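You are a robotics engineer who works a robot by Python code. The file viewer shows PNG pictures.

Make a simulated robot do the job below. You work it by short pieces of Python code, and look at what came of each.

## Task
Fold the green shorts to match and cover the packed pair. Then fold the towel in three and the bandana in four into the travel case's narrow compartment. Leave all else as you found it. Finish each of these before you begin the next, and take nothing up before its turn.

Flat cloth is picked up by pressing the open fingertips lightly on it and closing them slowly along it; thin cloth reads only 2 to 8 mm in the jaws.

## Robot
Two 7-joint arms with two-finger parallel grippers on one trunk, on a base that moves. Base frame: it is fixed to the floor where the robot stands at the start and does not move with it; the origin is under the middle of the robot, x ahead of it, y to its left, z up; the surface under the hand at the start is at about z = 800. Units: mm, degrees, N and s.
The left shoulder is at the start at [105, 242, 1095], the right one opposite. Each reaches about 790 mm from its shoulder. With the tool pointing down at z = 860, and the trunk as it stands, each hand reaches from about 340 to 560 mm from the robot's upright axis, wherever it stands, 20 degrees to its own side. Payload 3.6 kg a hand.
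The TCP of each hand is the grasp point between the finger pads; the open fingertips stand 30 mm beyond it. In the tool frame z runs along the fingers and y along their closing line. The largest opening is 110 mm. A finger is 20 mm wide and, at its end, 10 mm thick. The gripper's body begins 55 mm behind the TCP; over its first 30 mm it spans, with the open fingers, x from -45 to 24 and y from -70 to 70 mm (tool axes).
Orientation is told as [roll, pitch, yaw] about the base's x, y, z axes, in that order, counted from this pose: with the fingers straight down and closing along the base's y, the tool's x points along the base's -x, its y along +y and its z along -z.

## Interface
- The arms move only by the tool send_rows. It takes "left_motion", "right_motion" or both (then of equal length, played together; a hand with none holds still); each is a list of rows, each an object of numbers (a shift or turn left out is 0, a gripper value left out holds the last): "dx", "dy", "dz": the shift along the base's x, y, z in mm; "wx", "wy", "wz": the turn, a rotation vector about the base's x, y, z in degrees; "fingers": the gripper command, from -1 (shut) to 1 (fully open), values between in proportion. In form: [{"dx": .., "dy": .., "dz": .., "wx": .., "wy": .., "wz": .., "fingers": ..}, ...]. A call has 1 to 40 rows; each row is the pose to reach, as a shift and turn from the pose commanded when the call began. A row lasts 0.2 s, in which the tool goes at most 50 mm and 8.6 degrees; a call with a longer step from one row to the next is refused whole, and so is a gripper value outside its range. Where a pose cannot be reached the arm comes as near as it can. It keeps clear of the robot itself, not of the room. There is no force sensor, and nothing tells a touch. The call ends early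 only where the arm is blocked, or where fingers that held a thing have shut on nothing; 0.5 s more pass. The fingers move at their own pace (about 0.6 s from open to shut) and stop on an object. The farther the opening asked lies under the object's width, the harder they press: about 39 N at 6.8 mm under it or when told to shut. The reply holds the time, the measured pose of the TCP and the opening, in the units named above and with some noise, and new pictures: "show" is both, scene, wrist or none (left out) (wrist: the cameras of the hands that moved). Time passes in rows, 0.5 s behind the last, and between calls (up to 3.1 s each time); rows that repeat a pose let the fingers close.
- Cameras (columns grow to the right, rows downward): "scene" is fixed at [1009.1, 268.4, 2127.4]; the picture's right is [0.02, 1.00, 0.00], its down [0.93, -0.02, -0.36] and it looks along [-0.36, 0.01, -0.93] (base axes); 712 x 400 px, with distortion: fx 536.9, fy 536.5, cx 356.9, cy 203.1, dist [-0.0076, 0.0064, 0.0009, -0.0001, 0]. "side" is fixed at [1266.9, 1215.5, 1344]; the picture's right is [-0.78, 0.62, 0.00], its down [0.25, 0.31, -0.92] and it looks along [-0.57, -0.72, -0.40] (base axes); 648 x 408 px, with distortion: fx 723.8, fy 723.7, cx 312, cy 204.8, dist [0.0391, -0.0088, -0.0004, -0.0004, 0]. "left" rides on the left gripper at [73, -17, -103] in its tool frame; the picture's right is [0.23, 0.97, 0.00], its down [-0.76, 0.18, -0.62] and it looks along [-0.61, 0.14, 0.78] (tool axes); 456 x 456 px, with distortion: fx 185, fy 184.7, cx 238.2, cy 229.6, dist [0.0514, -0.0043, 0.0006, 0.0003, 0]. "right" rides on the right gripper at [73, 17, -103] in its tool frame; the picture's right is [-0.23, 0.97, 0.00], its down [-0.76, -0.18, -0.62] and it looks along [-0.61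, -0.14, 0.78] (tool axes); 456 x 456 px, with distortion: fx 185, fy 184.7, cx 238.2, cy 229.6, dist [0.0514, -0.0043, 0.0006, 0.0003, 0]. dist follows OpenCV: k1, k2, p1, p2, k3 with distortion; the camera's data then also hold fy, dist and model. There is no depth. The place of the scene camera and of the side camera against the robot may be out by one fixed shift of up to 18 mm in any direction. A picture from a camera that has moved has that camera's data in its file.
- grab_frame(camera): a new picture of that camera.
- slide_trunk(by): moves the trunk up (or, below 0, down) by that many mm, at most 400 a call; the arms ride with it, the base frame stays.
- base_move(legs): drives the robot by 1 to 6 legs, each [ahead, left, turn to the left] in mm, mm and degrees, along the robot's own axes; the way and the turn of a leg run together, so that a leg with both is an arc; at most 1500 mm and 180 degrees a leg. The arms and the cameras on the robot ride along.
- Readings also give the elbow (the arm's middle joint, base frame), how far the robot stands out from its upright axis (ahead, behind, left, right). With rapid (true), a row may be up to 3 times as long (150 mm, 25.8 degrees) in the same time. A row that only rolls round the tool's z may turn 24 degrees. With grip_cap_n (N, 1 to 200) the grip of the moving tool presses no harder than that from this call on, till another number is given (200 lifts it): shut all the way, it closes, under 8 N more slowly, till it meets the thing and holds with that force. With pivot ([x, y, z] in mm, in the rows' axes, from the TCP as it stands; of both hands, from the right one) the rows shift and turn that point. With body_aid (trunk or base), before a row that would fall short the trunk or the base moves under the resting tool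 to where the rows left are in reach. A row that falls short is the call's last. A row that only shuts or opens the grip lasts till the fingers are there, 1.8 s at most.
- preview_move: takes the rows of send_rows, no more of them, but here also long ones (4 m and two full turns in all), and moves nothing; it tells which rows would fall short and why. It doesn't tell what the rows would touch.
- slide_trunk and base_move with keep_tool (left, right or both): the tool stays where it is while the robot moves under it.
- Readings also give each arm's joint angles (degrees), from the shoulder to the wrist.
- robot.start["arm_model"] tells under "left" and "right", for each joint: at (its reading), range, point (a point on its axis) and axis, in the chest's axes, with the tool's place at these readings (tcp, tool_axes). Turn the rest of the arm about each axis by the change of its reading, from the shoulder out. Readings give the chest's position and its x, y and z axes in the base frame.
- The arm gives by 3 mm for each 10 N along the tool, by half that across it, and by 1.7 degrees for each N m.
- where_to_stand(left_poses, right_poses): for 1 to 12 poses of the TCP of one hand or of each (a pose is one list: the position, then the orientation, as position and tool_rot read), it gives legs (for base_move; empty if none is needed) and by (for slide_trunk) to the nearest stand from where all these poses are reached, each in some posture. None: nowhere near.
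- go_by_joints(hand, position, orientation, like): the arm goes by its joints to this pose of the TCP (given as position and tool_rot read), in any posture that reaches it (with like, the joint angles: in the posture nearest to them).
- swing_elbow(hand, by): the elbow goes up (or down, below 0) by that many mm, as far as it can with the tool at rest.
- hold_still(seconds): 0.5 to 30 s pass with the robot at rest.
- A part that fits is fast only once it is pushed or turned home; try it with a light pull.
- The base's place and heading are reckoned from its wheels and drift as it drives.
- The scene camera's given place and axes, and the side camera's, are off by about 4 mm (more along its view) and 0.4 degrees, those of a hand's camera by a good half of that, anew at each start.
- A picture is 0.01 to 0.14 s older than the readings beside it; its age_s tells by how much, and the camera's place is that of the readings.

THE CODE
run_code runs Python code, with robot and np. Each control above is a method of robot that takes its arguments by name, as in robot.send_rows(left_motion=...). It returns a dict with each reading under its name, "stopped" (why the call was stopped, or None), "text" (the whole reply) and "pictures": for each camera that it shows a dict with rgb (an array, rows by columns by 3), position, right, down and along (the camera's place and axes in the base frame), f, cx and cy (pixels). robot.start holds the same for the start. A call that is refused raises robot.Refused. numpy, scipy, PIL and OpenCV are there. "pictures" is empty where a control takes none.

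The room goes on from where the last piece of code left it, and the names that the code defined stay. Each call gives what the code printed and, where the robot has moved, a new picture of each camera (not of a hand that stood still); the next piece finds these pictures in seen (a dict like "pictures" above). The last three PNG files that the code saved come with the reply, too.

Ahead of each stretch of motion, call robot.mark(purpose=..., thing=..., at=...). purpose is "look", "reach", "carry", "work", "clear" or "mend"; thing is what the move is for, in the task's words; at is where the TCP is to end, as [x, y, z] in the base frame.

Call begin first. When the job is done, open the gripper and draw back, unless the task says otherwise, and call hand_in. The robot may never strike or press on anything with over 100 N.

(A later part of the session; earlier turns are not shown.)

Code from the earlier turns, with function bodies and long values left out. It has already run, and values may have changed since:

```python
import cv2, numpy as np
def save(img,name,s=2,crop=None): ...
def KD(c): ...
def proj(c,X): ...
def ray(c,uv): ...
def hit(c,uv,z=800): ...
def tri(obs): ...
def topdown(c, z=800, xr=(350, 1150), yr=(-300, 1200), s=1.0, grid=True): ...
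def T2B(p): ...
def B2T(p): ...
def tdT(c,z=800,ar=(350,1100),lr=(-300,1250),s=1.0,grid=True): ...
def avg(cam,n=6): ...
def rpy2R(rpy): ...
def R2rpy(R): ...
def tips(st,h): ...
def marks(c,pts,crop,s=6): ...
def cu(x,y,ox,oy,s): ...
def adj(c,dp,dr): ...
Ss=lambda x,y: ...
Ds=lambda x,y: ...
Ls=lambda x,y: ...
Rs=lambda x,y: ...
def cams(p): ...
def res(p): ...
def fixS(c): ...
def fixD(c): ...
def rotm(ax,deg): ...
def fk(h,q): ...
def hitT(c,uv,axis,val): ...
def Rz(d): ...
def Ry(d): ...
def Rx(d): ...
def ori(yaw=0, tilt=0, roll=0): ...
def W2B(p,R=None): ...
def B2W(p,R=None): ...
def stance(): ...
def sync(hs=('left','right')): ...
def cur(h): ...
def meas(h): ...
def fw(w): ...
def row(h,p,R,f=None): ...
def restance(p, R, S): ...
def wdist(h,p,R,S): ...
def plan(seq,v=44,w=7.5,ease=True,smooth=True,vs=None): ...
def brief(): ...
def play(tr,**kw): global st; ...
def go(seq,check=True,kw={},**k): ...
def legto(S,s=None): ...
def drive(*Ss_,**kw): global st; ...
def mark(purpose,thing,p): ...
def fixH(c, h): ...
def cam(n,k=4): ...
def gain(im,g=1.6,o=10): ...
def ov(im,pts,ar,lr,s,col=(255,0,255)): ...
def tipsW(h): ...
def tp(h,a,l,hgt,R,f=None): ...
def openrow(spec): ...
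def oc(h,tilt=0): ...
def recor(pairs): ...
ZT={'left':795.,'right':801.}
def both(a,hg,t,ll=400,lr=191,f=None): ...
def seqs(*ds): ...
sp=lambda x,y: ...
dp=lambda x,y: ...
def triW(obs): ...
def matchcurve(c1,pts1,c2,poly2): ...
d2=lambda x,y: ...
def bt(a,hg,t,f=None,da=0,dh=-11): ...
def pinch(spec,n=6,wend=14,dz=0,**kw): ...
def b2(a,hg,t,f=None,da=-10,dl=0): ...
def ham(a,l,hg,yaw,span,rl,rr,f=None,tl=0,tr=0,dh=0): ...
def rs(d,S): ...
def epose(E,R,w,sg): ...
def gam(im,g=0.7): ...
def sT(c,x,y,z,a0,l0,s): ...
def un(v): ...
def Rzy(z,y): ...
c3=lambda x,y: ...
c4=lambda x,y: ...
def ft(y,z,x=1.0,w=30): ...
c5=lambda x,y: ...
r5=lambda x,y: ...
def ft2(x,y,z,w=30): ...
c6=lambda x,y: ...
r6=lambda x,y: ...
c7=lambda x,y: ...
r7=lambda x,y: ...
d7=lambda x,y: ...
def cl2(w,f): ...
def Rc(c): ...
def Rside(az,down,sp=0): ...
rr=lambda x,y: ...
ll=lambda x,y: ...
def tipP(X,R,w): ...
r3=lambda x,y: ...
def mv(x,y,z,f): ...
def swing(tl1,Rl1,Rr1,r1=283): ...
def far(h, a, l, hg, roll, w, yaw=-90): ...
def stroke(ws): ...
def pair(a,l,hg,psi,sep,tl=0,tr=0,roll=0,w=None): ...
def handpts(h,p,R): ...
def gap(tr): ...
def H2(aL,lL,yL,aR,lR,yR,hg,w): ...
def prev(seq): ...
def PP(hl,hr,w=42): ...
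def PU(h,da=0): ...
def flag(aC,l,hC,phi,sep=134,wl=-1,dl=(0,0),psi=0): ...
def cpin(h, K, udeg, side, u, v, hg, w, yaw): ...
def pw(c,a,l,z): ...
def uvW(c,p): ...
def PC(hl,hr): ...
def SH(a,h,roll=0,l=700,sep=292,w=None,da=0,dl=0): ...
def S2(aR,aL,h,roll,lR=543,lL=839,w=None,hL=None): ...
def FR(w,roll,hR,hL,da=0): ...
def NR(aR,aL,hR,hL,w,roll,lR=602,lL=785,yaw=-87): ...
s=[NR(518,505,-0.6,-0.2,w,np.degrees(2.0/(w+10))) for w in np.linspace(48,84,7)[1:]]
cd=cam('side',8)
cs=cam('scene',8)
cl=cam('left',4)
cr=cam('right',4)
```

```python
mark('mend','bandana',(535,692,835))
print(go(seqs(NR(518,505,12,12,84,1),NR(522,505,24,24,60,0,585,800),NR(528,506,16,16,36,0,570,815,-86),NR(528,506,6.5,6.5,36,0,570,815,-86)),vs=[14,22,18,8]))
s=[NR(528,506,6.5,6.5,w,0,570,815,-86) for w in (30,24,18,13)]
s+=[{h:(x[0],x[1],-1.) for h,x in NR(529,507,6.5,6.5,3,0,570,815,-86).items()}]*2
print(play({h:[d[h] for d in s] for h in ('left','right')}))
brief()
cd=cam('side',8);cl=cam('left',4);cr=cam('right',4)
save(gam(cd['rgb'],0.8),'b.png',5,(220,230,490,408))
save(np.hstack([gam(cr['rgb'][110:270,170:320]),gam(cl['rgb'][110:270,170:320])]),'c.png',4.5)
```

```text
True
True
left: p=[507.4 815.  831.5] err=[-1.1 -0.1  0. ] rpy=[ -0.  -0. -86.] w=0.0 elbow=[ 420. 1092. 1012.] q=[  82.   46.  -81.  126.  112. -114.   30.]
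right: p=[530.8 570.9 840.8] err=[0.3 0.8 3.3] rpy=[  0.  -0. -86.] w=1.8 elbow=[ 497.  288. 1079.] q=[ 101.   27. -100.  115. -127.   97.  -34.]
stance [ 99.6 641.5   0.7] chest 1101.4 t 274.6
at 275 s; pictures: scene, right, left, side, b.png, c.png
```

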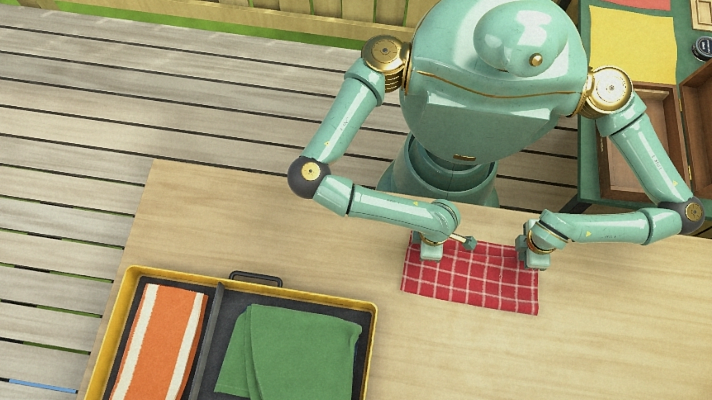

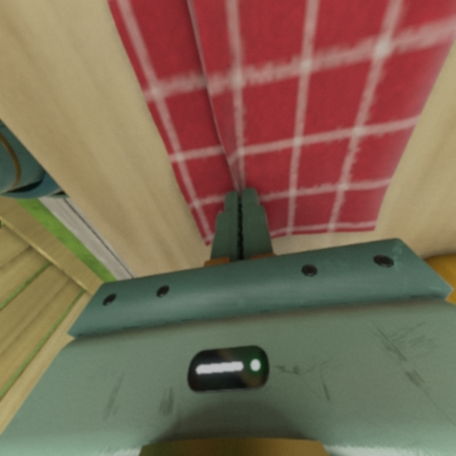

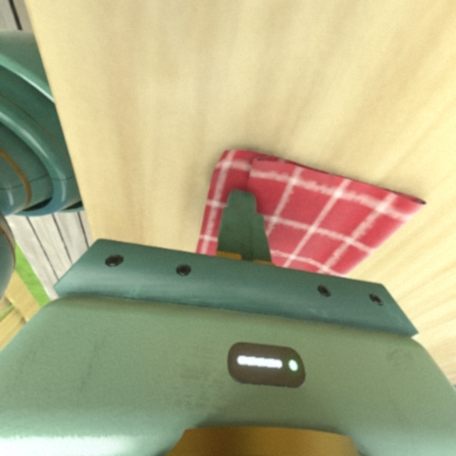

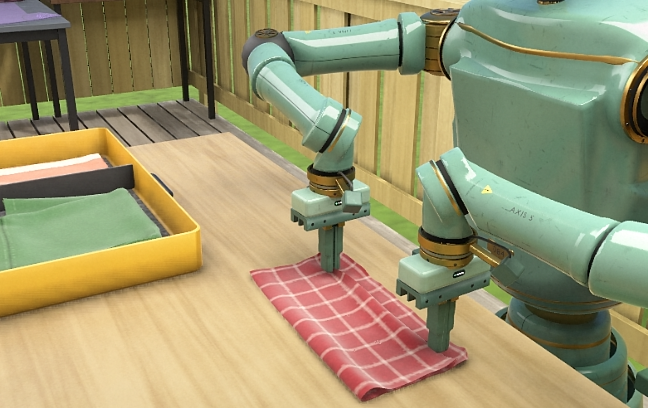

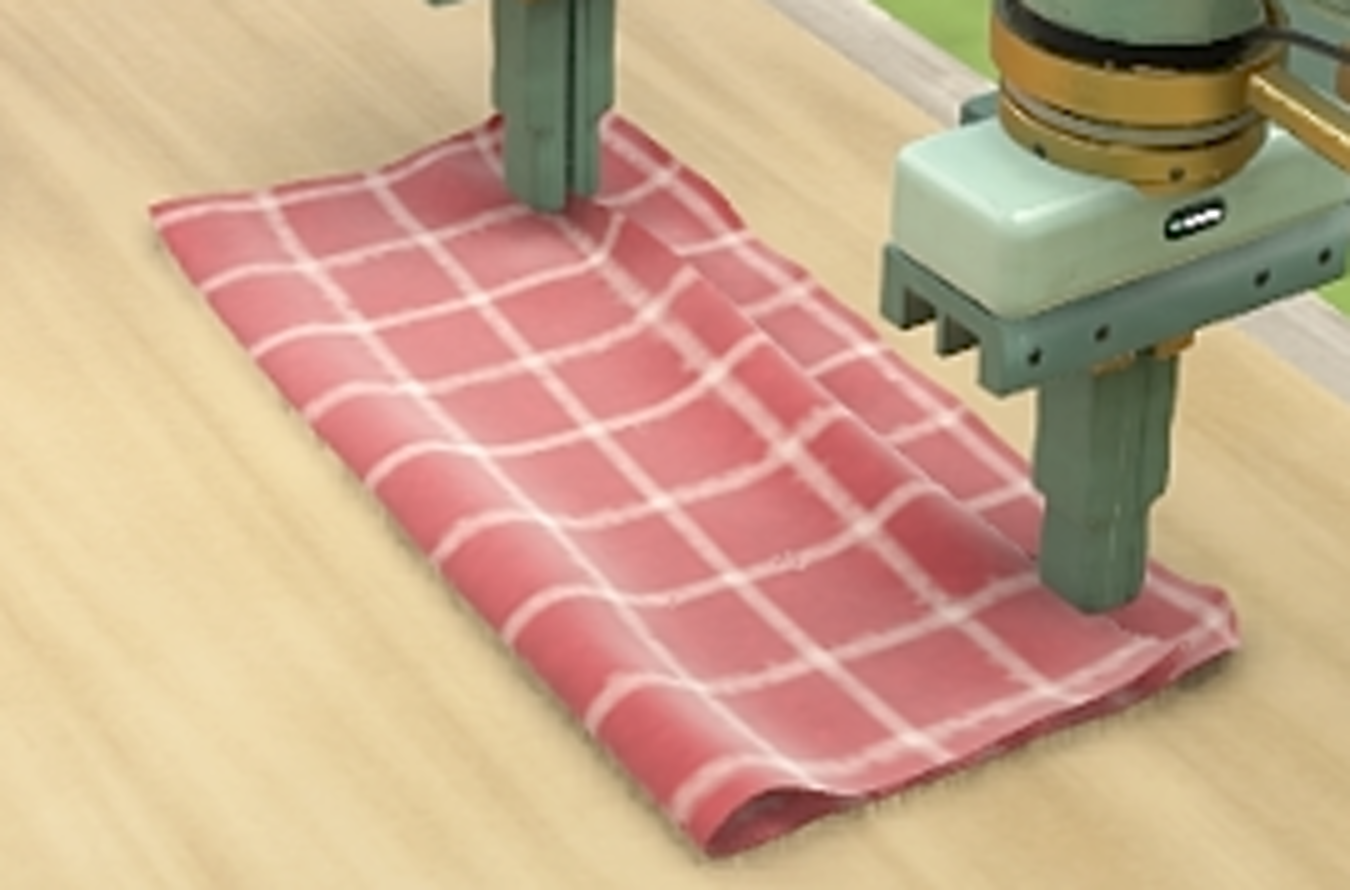

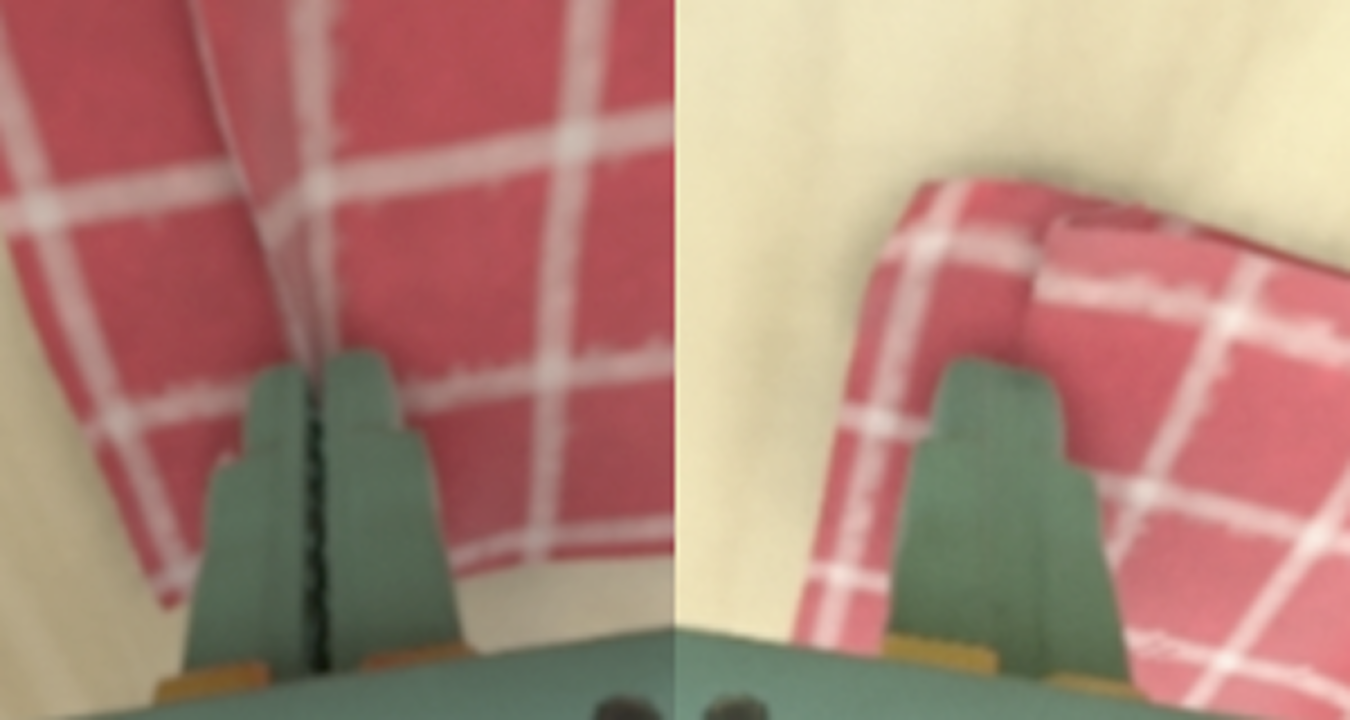

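```python
mark('mend','bandana',(540,818,828))
def LF(a,h,w,roll=0.8,l=818): return far('left',a,l,h,roll,w,-86)
print(go({'left':[LF(516,17,12),LF(545,17,39),LF(545,8,39),LF(545,1.2,39)]},vs=[14,14,14,6]))
brief()
s=[LF(545,1.2,w) for w in (34,29,24,19,14)]+[(lambda x:(x[0],x[1],-1.))(LF(545,2.5,3))]*2
print(play({'left':s}))
brief()
cd=cam('side',8);cl=cam('left',4)
save(gam(cd['rgb'],0.8),'b.png',5,(220,230,490,408))
save(gam(cl['rgb'][110:270,150:340]),'c.png',4.5)
```

```text
True
left: p=[524.  816.7 828.3] err=[-1.1  0.1  2.4] rpy=[  1.  -0. -86.] w=39.0 elbow=[ 421. 1088. 1007.] q=[  80.   45.  -79.  123.  111. -115.   27.]
right: p=[530.5 570.8 840.8] err=[0.  0.7 3.3] rpy=[  0.   0. -86.] w=1.8 elbow=[ 498.  288. 1080.] q=[ 101.   27. -100.  115. -127.   97.  -34.]
stance [ 99.6 641.5   0.7] chest 1102.1 t 276.0
True
left: p=[541.6 816.5 828.9] err=[-1.4 -1.4  1.4] rpy=[  1.  -0. -86.] w=2.1 elbow=[ 425. 1082. 1007.] q=[  80.   44.  -78.  119.  111. -115.   24.]
right: p=[530.4 570.9 840.8] err=[-0.1  0.8  3.3] rpy=[  0.   0. -86.] w=1.8 elbow=[ 497.  288. 1079.] q=[ 101.   27. -100.  115. -127.   97.  -34.]
stance [ 99.6 641.5   0.7] chest 1101.9 t 277.6
at 278 s; pictures: scene, left, side, b.png, c.png
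```

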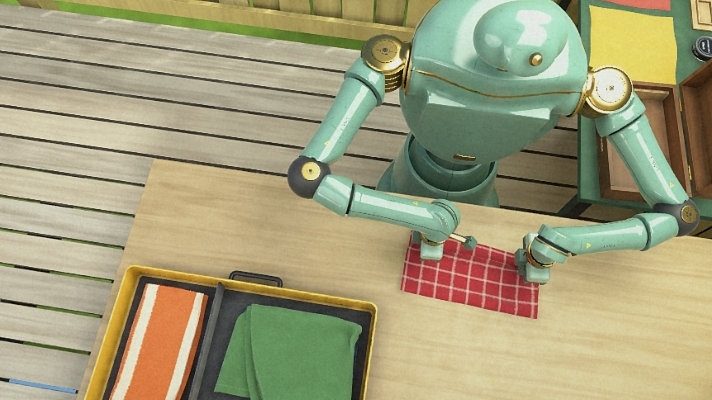

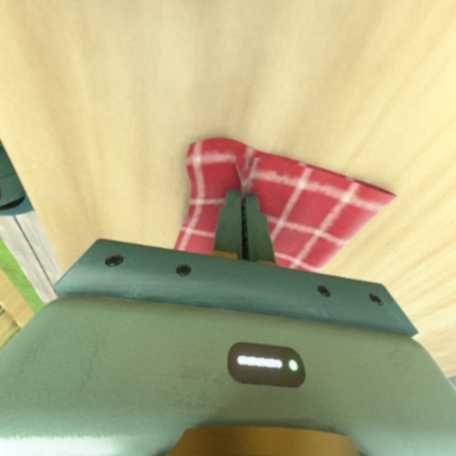

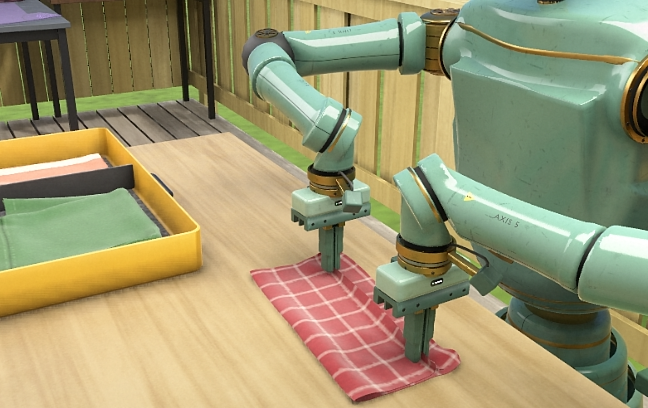

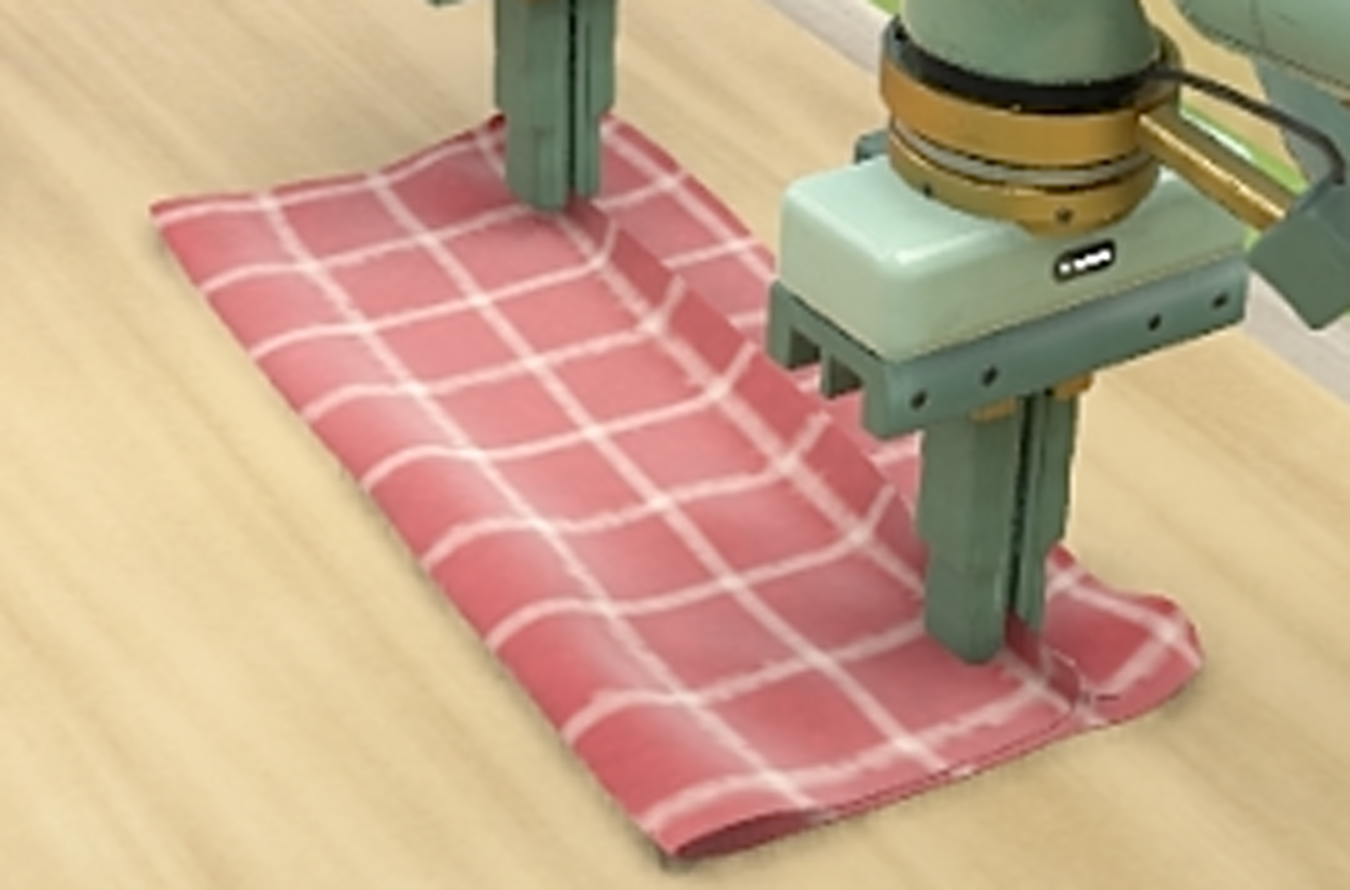

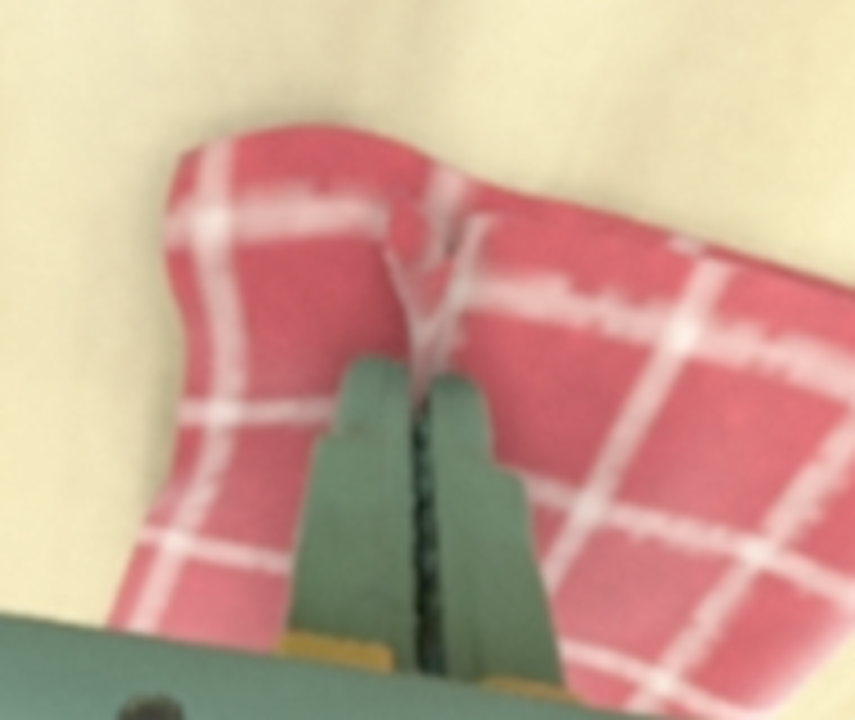

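```python
pl,Rl=cur('left');pr,Rr=cur('right')
mark('mend','bandana',(560,815,885))
def S3(aR,aL,h,roll,lR=570,lL=817,w=None,hL=None,yaw=-90):
    f=-1. if w is None else fw(w)
    return {'left':tp('left',aL,lL,h if hL is None else hL,ori(yaw,0,roll),f),'right':tp('right',aR,lR,h,ori(yaw,0,roll),f)}
print(go(seqs(S3(533,545,18,0,570.5,817.5,hL=15,yaw=-87),S3(555,560,65,0)),vs=[10,22]))
brief()
cd=cam('side',8);cl=cam('left',4)
save(gam(cd['rgb'],0.8),'b.png',5,(220,200,490,408))
save(gam(cl['rgb'][110:270,130:340]),'c.png',4.5)
```

```text
True
left: p=[559.4 816.3 890.4] err=[-0.6 -0.7  0.4] rpy=[ -0.  -0. -90.] w=2.1 elbow=[ 441. 1079. 1049.] q=[  91.   43.  -78.  116.  124. -120.   22.]
right: p=[554.4 569.8 896.3] err=[-0.6 -0.2  0.3] rpy=[ -0.   0. -90.] w=1.8 elbow=[ 497.  287. 1112.] q=[ 107.   27.  -96.  111. -120.  102.  -37.]
stance [ 99.6 641.5   0.7] chest 1101.8 t 279.0
at 279 s; pictures: scene, right, left, side, b.png, c.png
```

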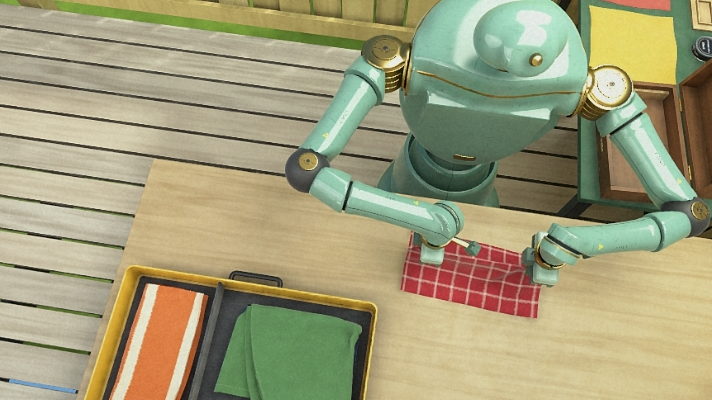

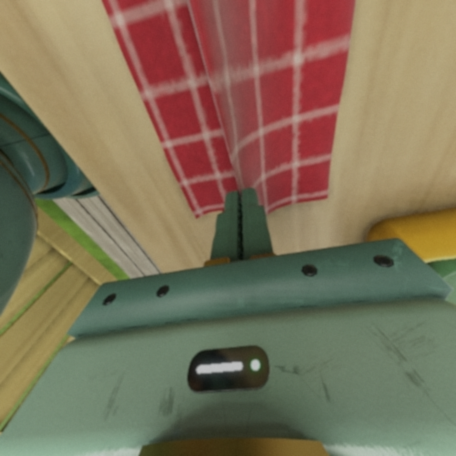

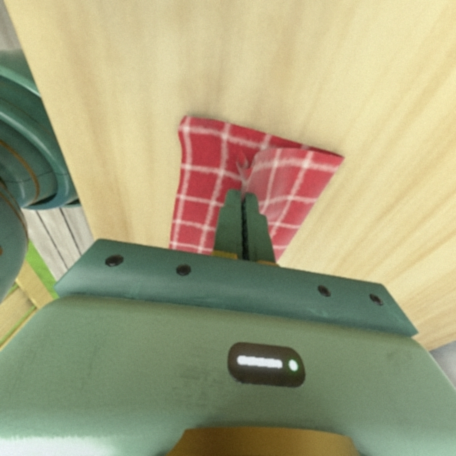

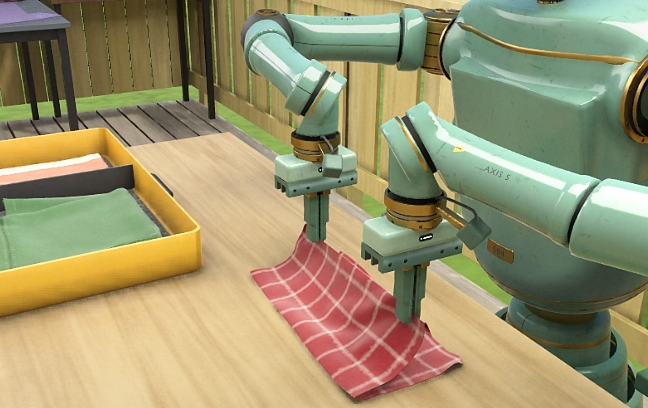

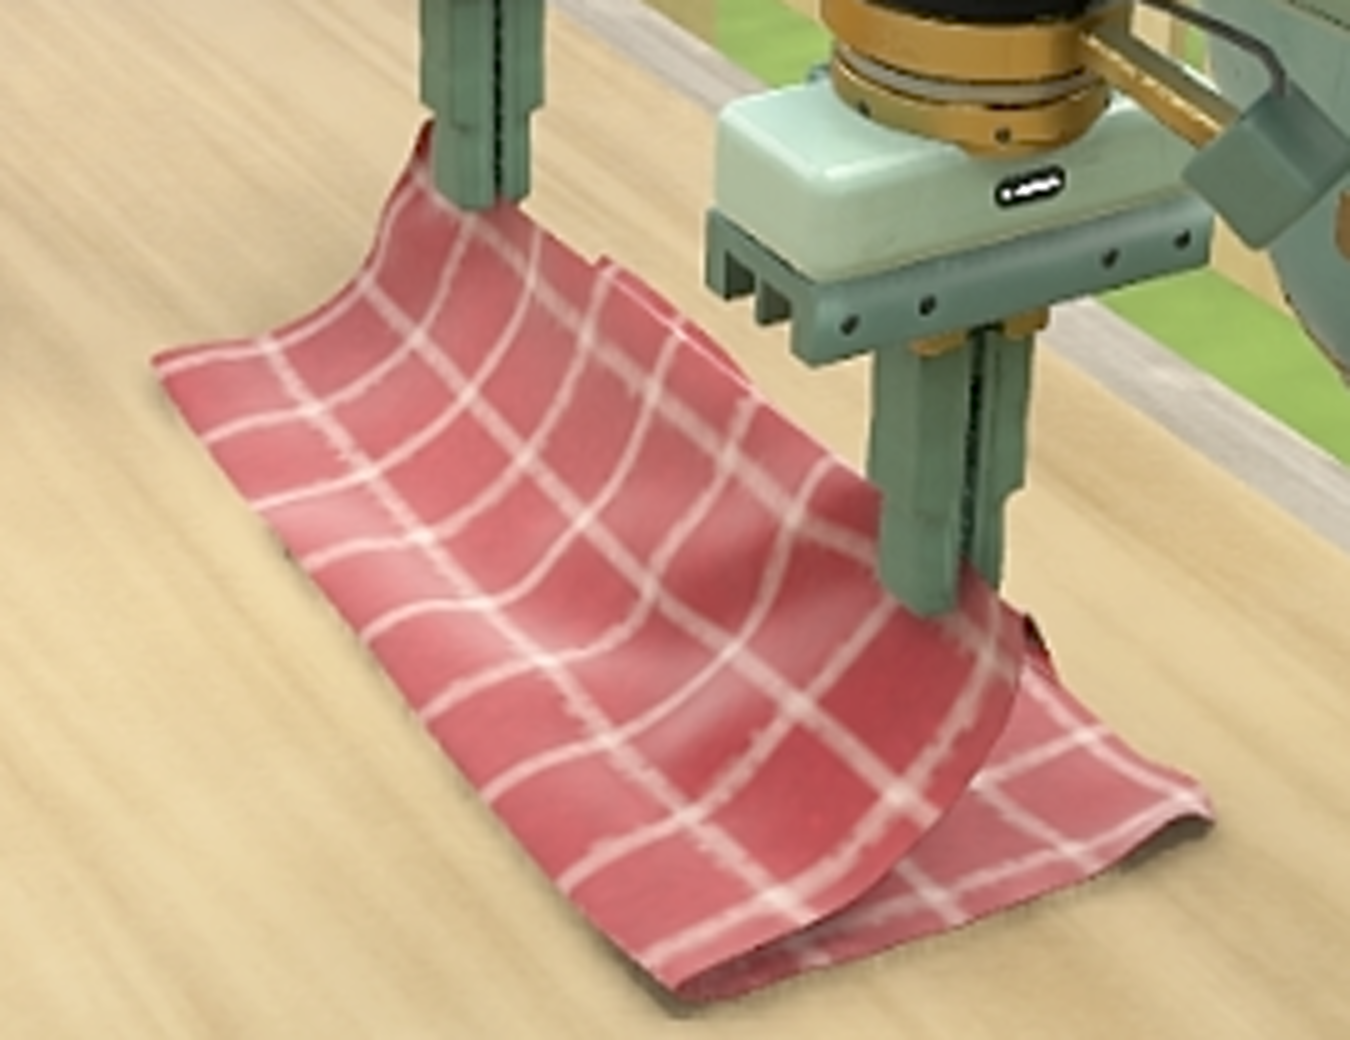

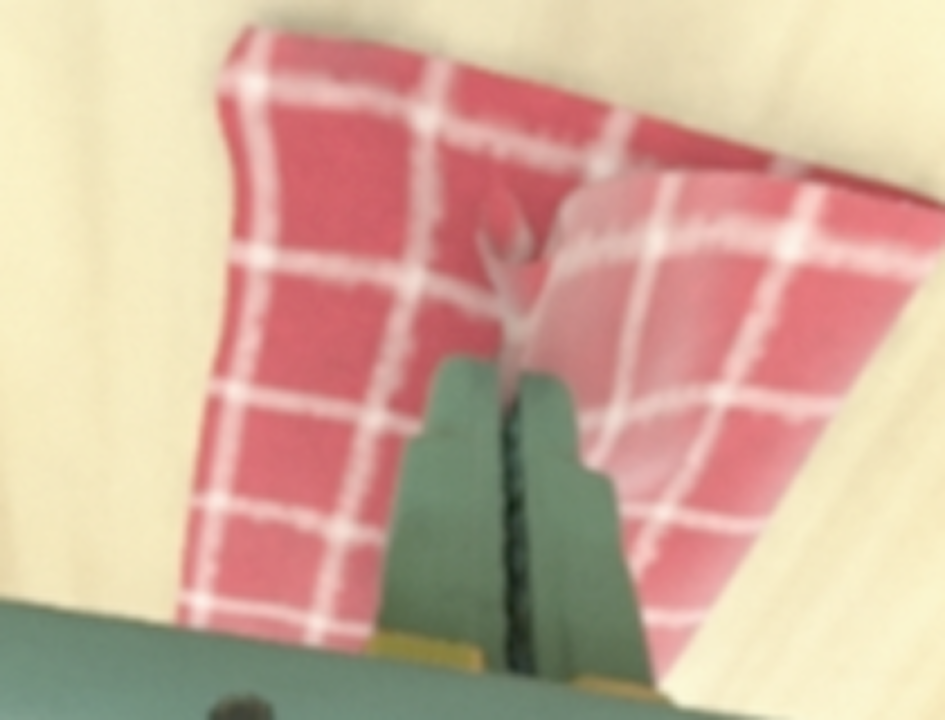

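```python
mark('mend','bandana',(480,817,950))
def S4(a,h,roll): return S3(a+2,a-3,h,roll,570,817)
print(go(seqs(S4(620,170,8),S4(705,265,18),S4(755,303,25)),v=36))
cd=cam('side',3);save(gam(cd['rgb'],0.8),'c.png',3,(100,40,420,408))
```

```text
True
at 282 s; pictures: scene, right, left, side, c.png
```

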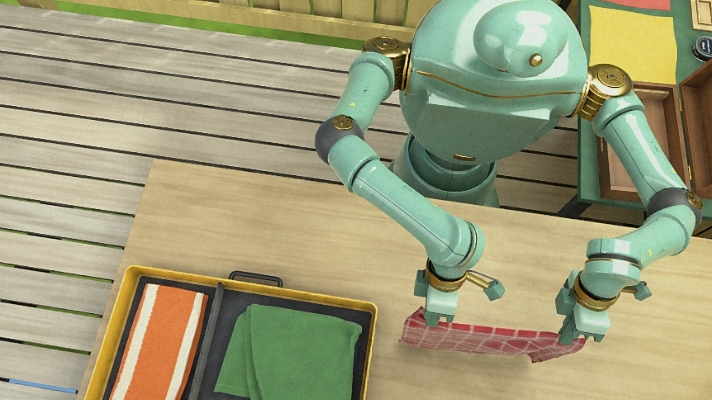

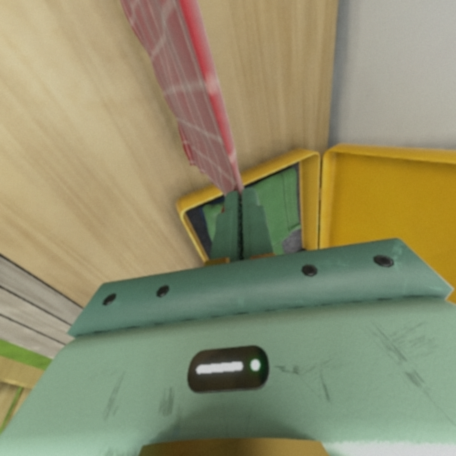

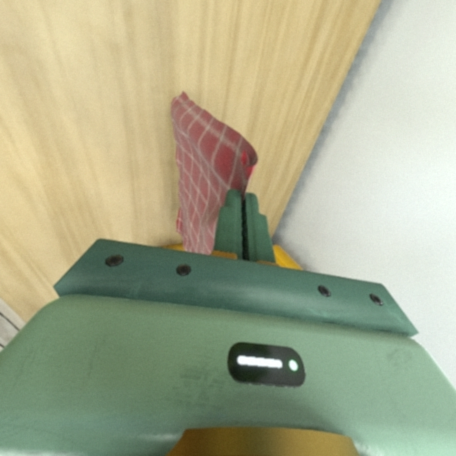

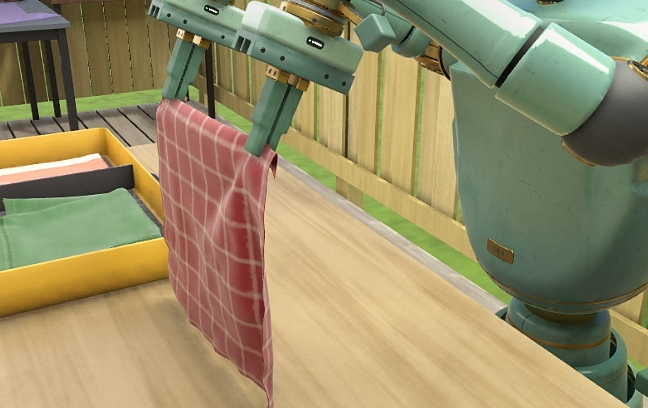

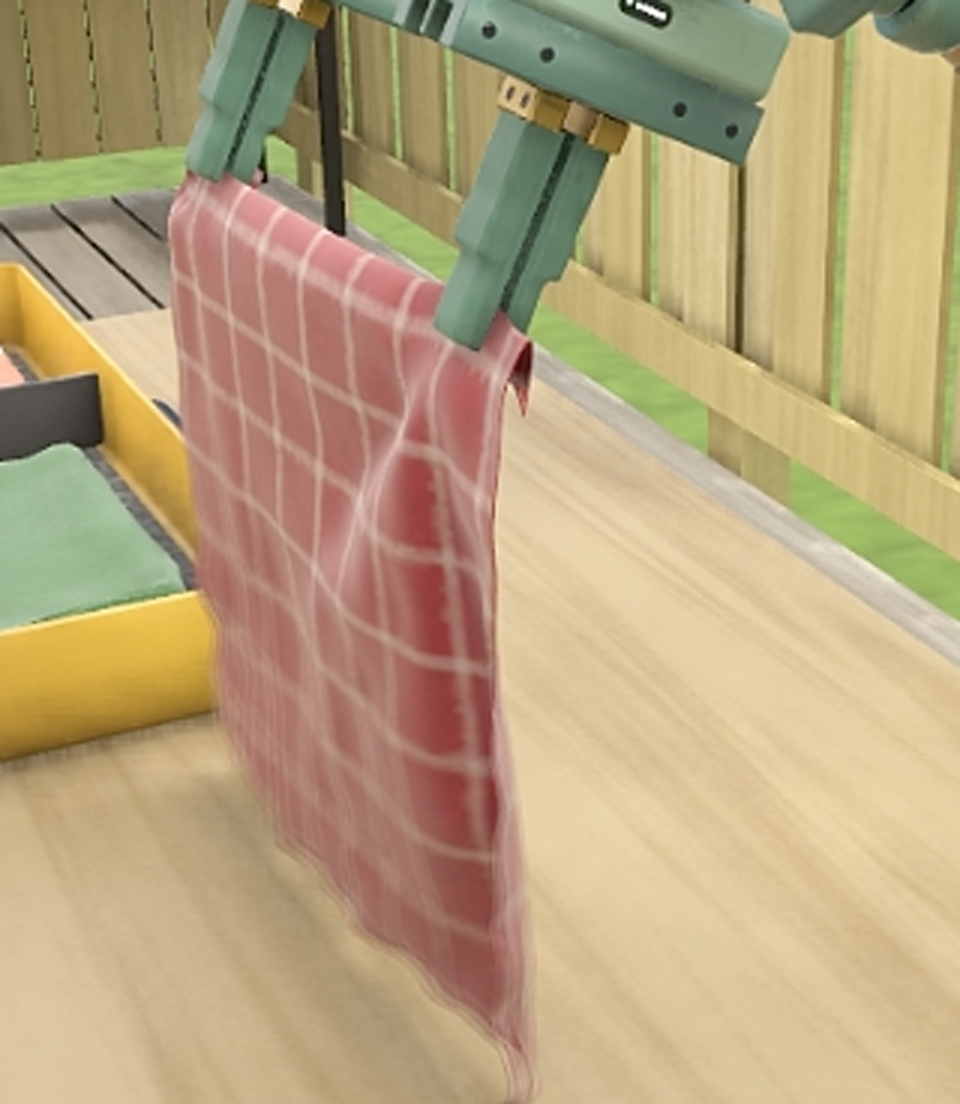

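```python
mark('work','bandana',(480,817,950))
print(go(seqs(S4(742,279,24),S4(678,257,18),S4(605,213,12),S4(535,165,5),S4(482,125,0)),v=30))
brief()
cd=cam('side',8);cs=cam('scene',8);cl=cam('left',4);cr=cam('right',4)
save(gam(cd['rgb'],0.8),'b.png',3,(160,150,520,408))
save(gam(tdT(cs,802,(440,780),(500,920),3.0)),'a.png',1)
save(np.vstack([gam(tdT(cr,803,(460,740),(480,920),2.2)),gam(tdT(cl,797,(460,740),(480,920),2.2))]),'c.png',1)
```

```text
True
left: p=[478.6 816.8 949.7] err=[-0.4 -0.2 -0.3] rpy=[  0.  -0. -90.] w=2.1 elbow=[ 428. 1099. 1099.] q=[ 102.   48.  -79.  134.  137. -120.   37.]
right: p=[482.7 570.4 955.7] err=[-1.3  0.4 -0.3] rpy=[  0.   0. -90.] w=1.8 elbow=[ 492.  281. 1143.] q=[ 112.   28.  -89.  125. -116.  109.  -28.]
stance [ 99.6 641.5   0.7] chest 1102.4 t 285.2
at 285 s; pictures: scene, right, left, side, b.png, a.png, c.png
```

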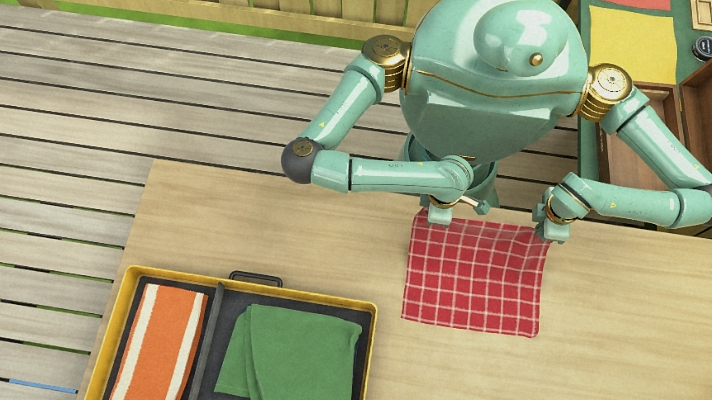

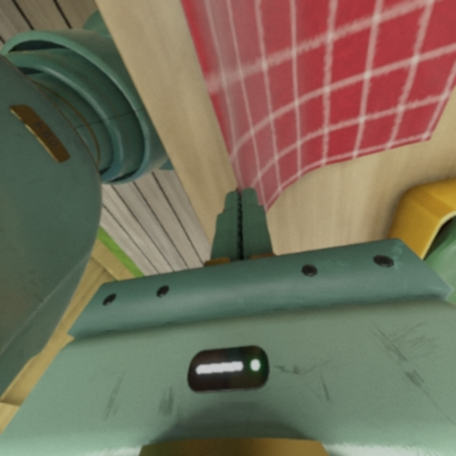

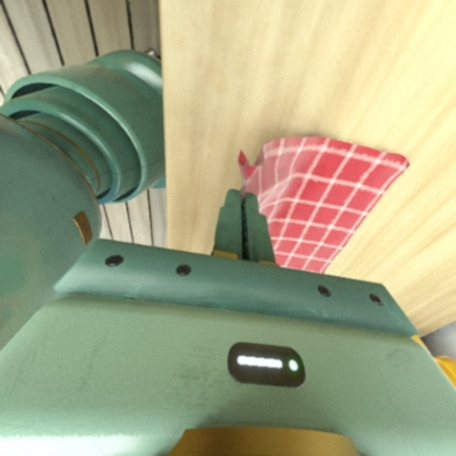

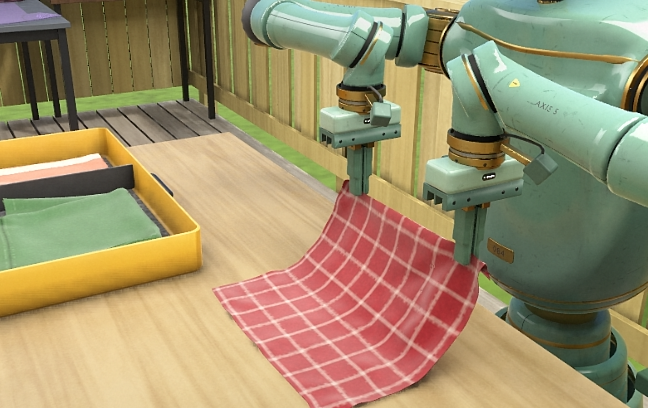

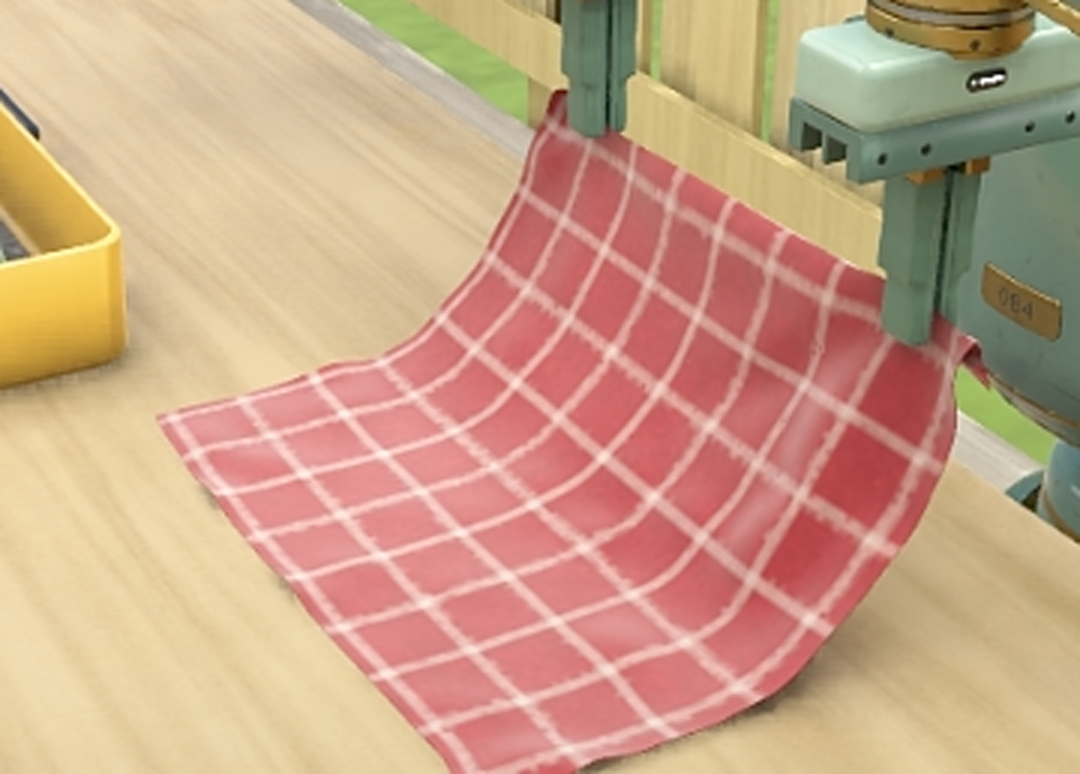

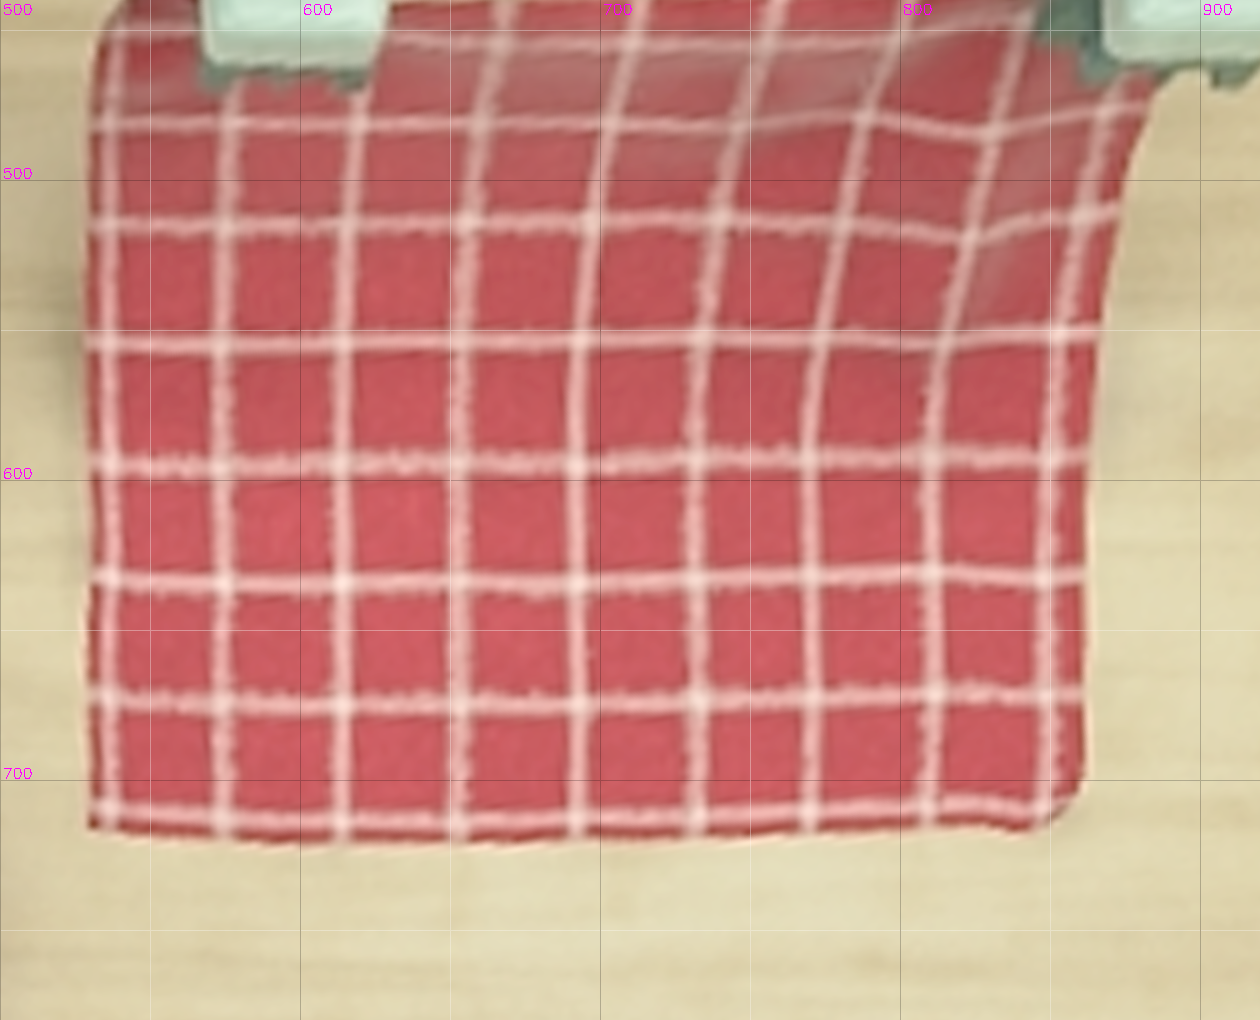

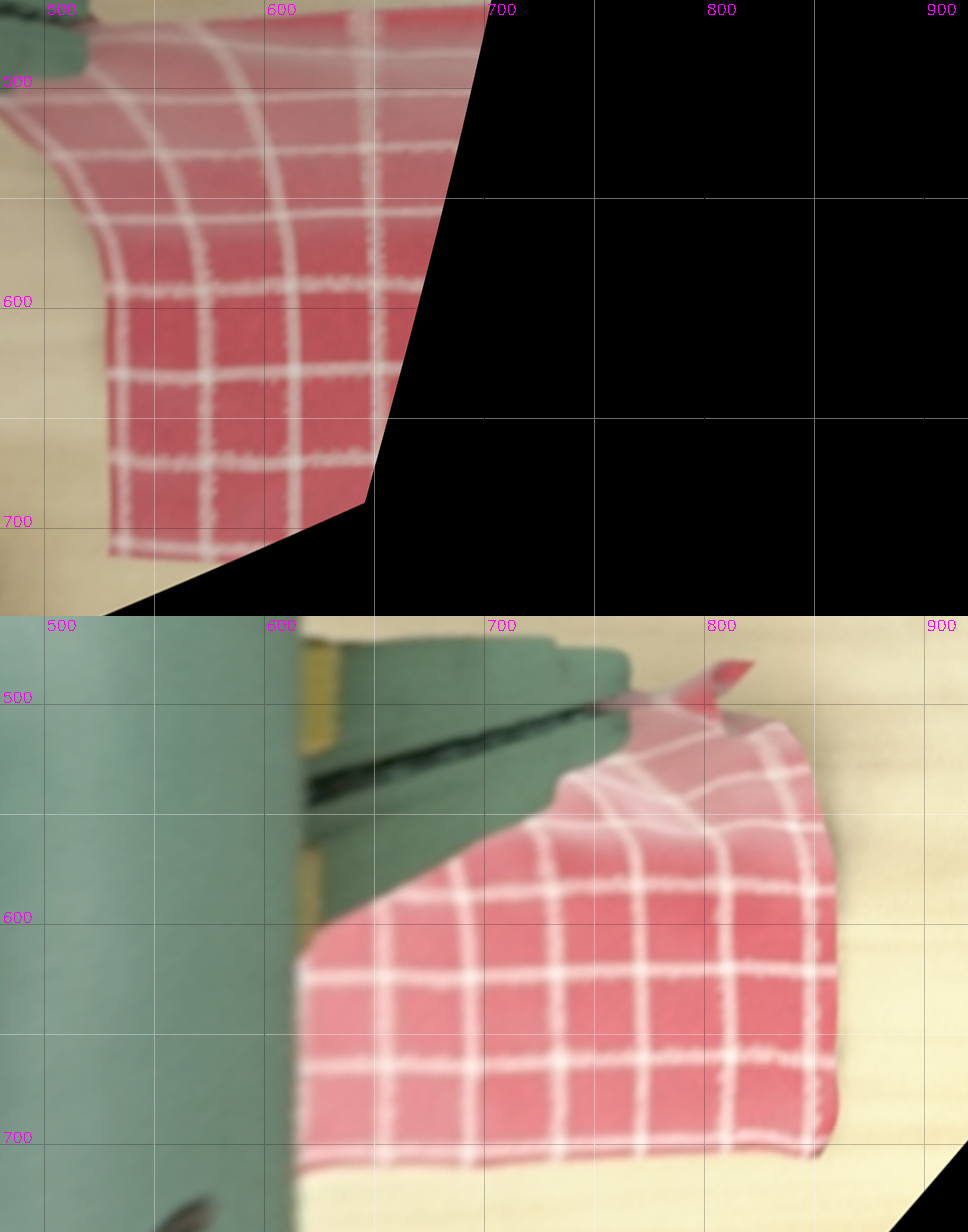

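```python
mark('work','bandana',(655,693,838))
def S5(aR,h,roll,w=None,hL=None): return S3(aR,aR-9,h,roll,569,817,w,hL)
print(go(seqs(S5(497,98,0),S5(545,78,-6),S5(603,47,-13),S5(638,20,-17),S5(651,11,-18)),vs=[24,26,26,18,10]))
brief()
cd=cam('side',8);cs=cam('scene',8);cl=cam('left',4);cr=cam('right',4)
save(gam(cd['rgb'],0.8),'b.png',4,(180,200,480,408))
save(gam(tdT(cs,802,(480,760),(500,920),3.0)),'a.png',1)
save(np.hstack([gam(tdT(cr,804,(500,740),(490,680),3.5)),gam(tdT(cl,798,(500,740),(700,890),3.5))]),'c.png',1)
```

```text
True
left: p=[650.4 816.4 834.4] err=[-0.9 -0.6 -0.1] rpy=[-18.  -0. -90.] w=2.1 elbow=[ 483.  999. 1024.] q=[  88.   26.  -79.   73.  134. -128.    2.]
right: p=[659.1 569.7 841. ] err=[-1.2  0.7  0.5] rpy=[-18.  -0. -90.] w=1.8 elbow=[ 517.  369. 1081.] q=[ 102.   12. -103.   63. -106.  108.  -75.]
stance [ 99.6 641.5   0.7] chest 1101.1 t 288.4
at 288 s; pictures: scene, right, left, side, b.png, a.png, c.png
```

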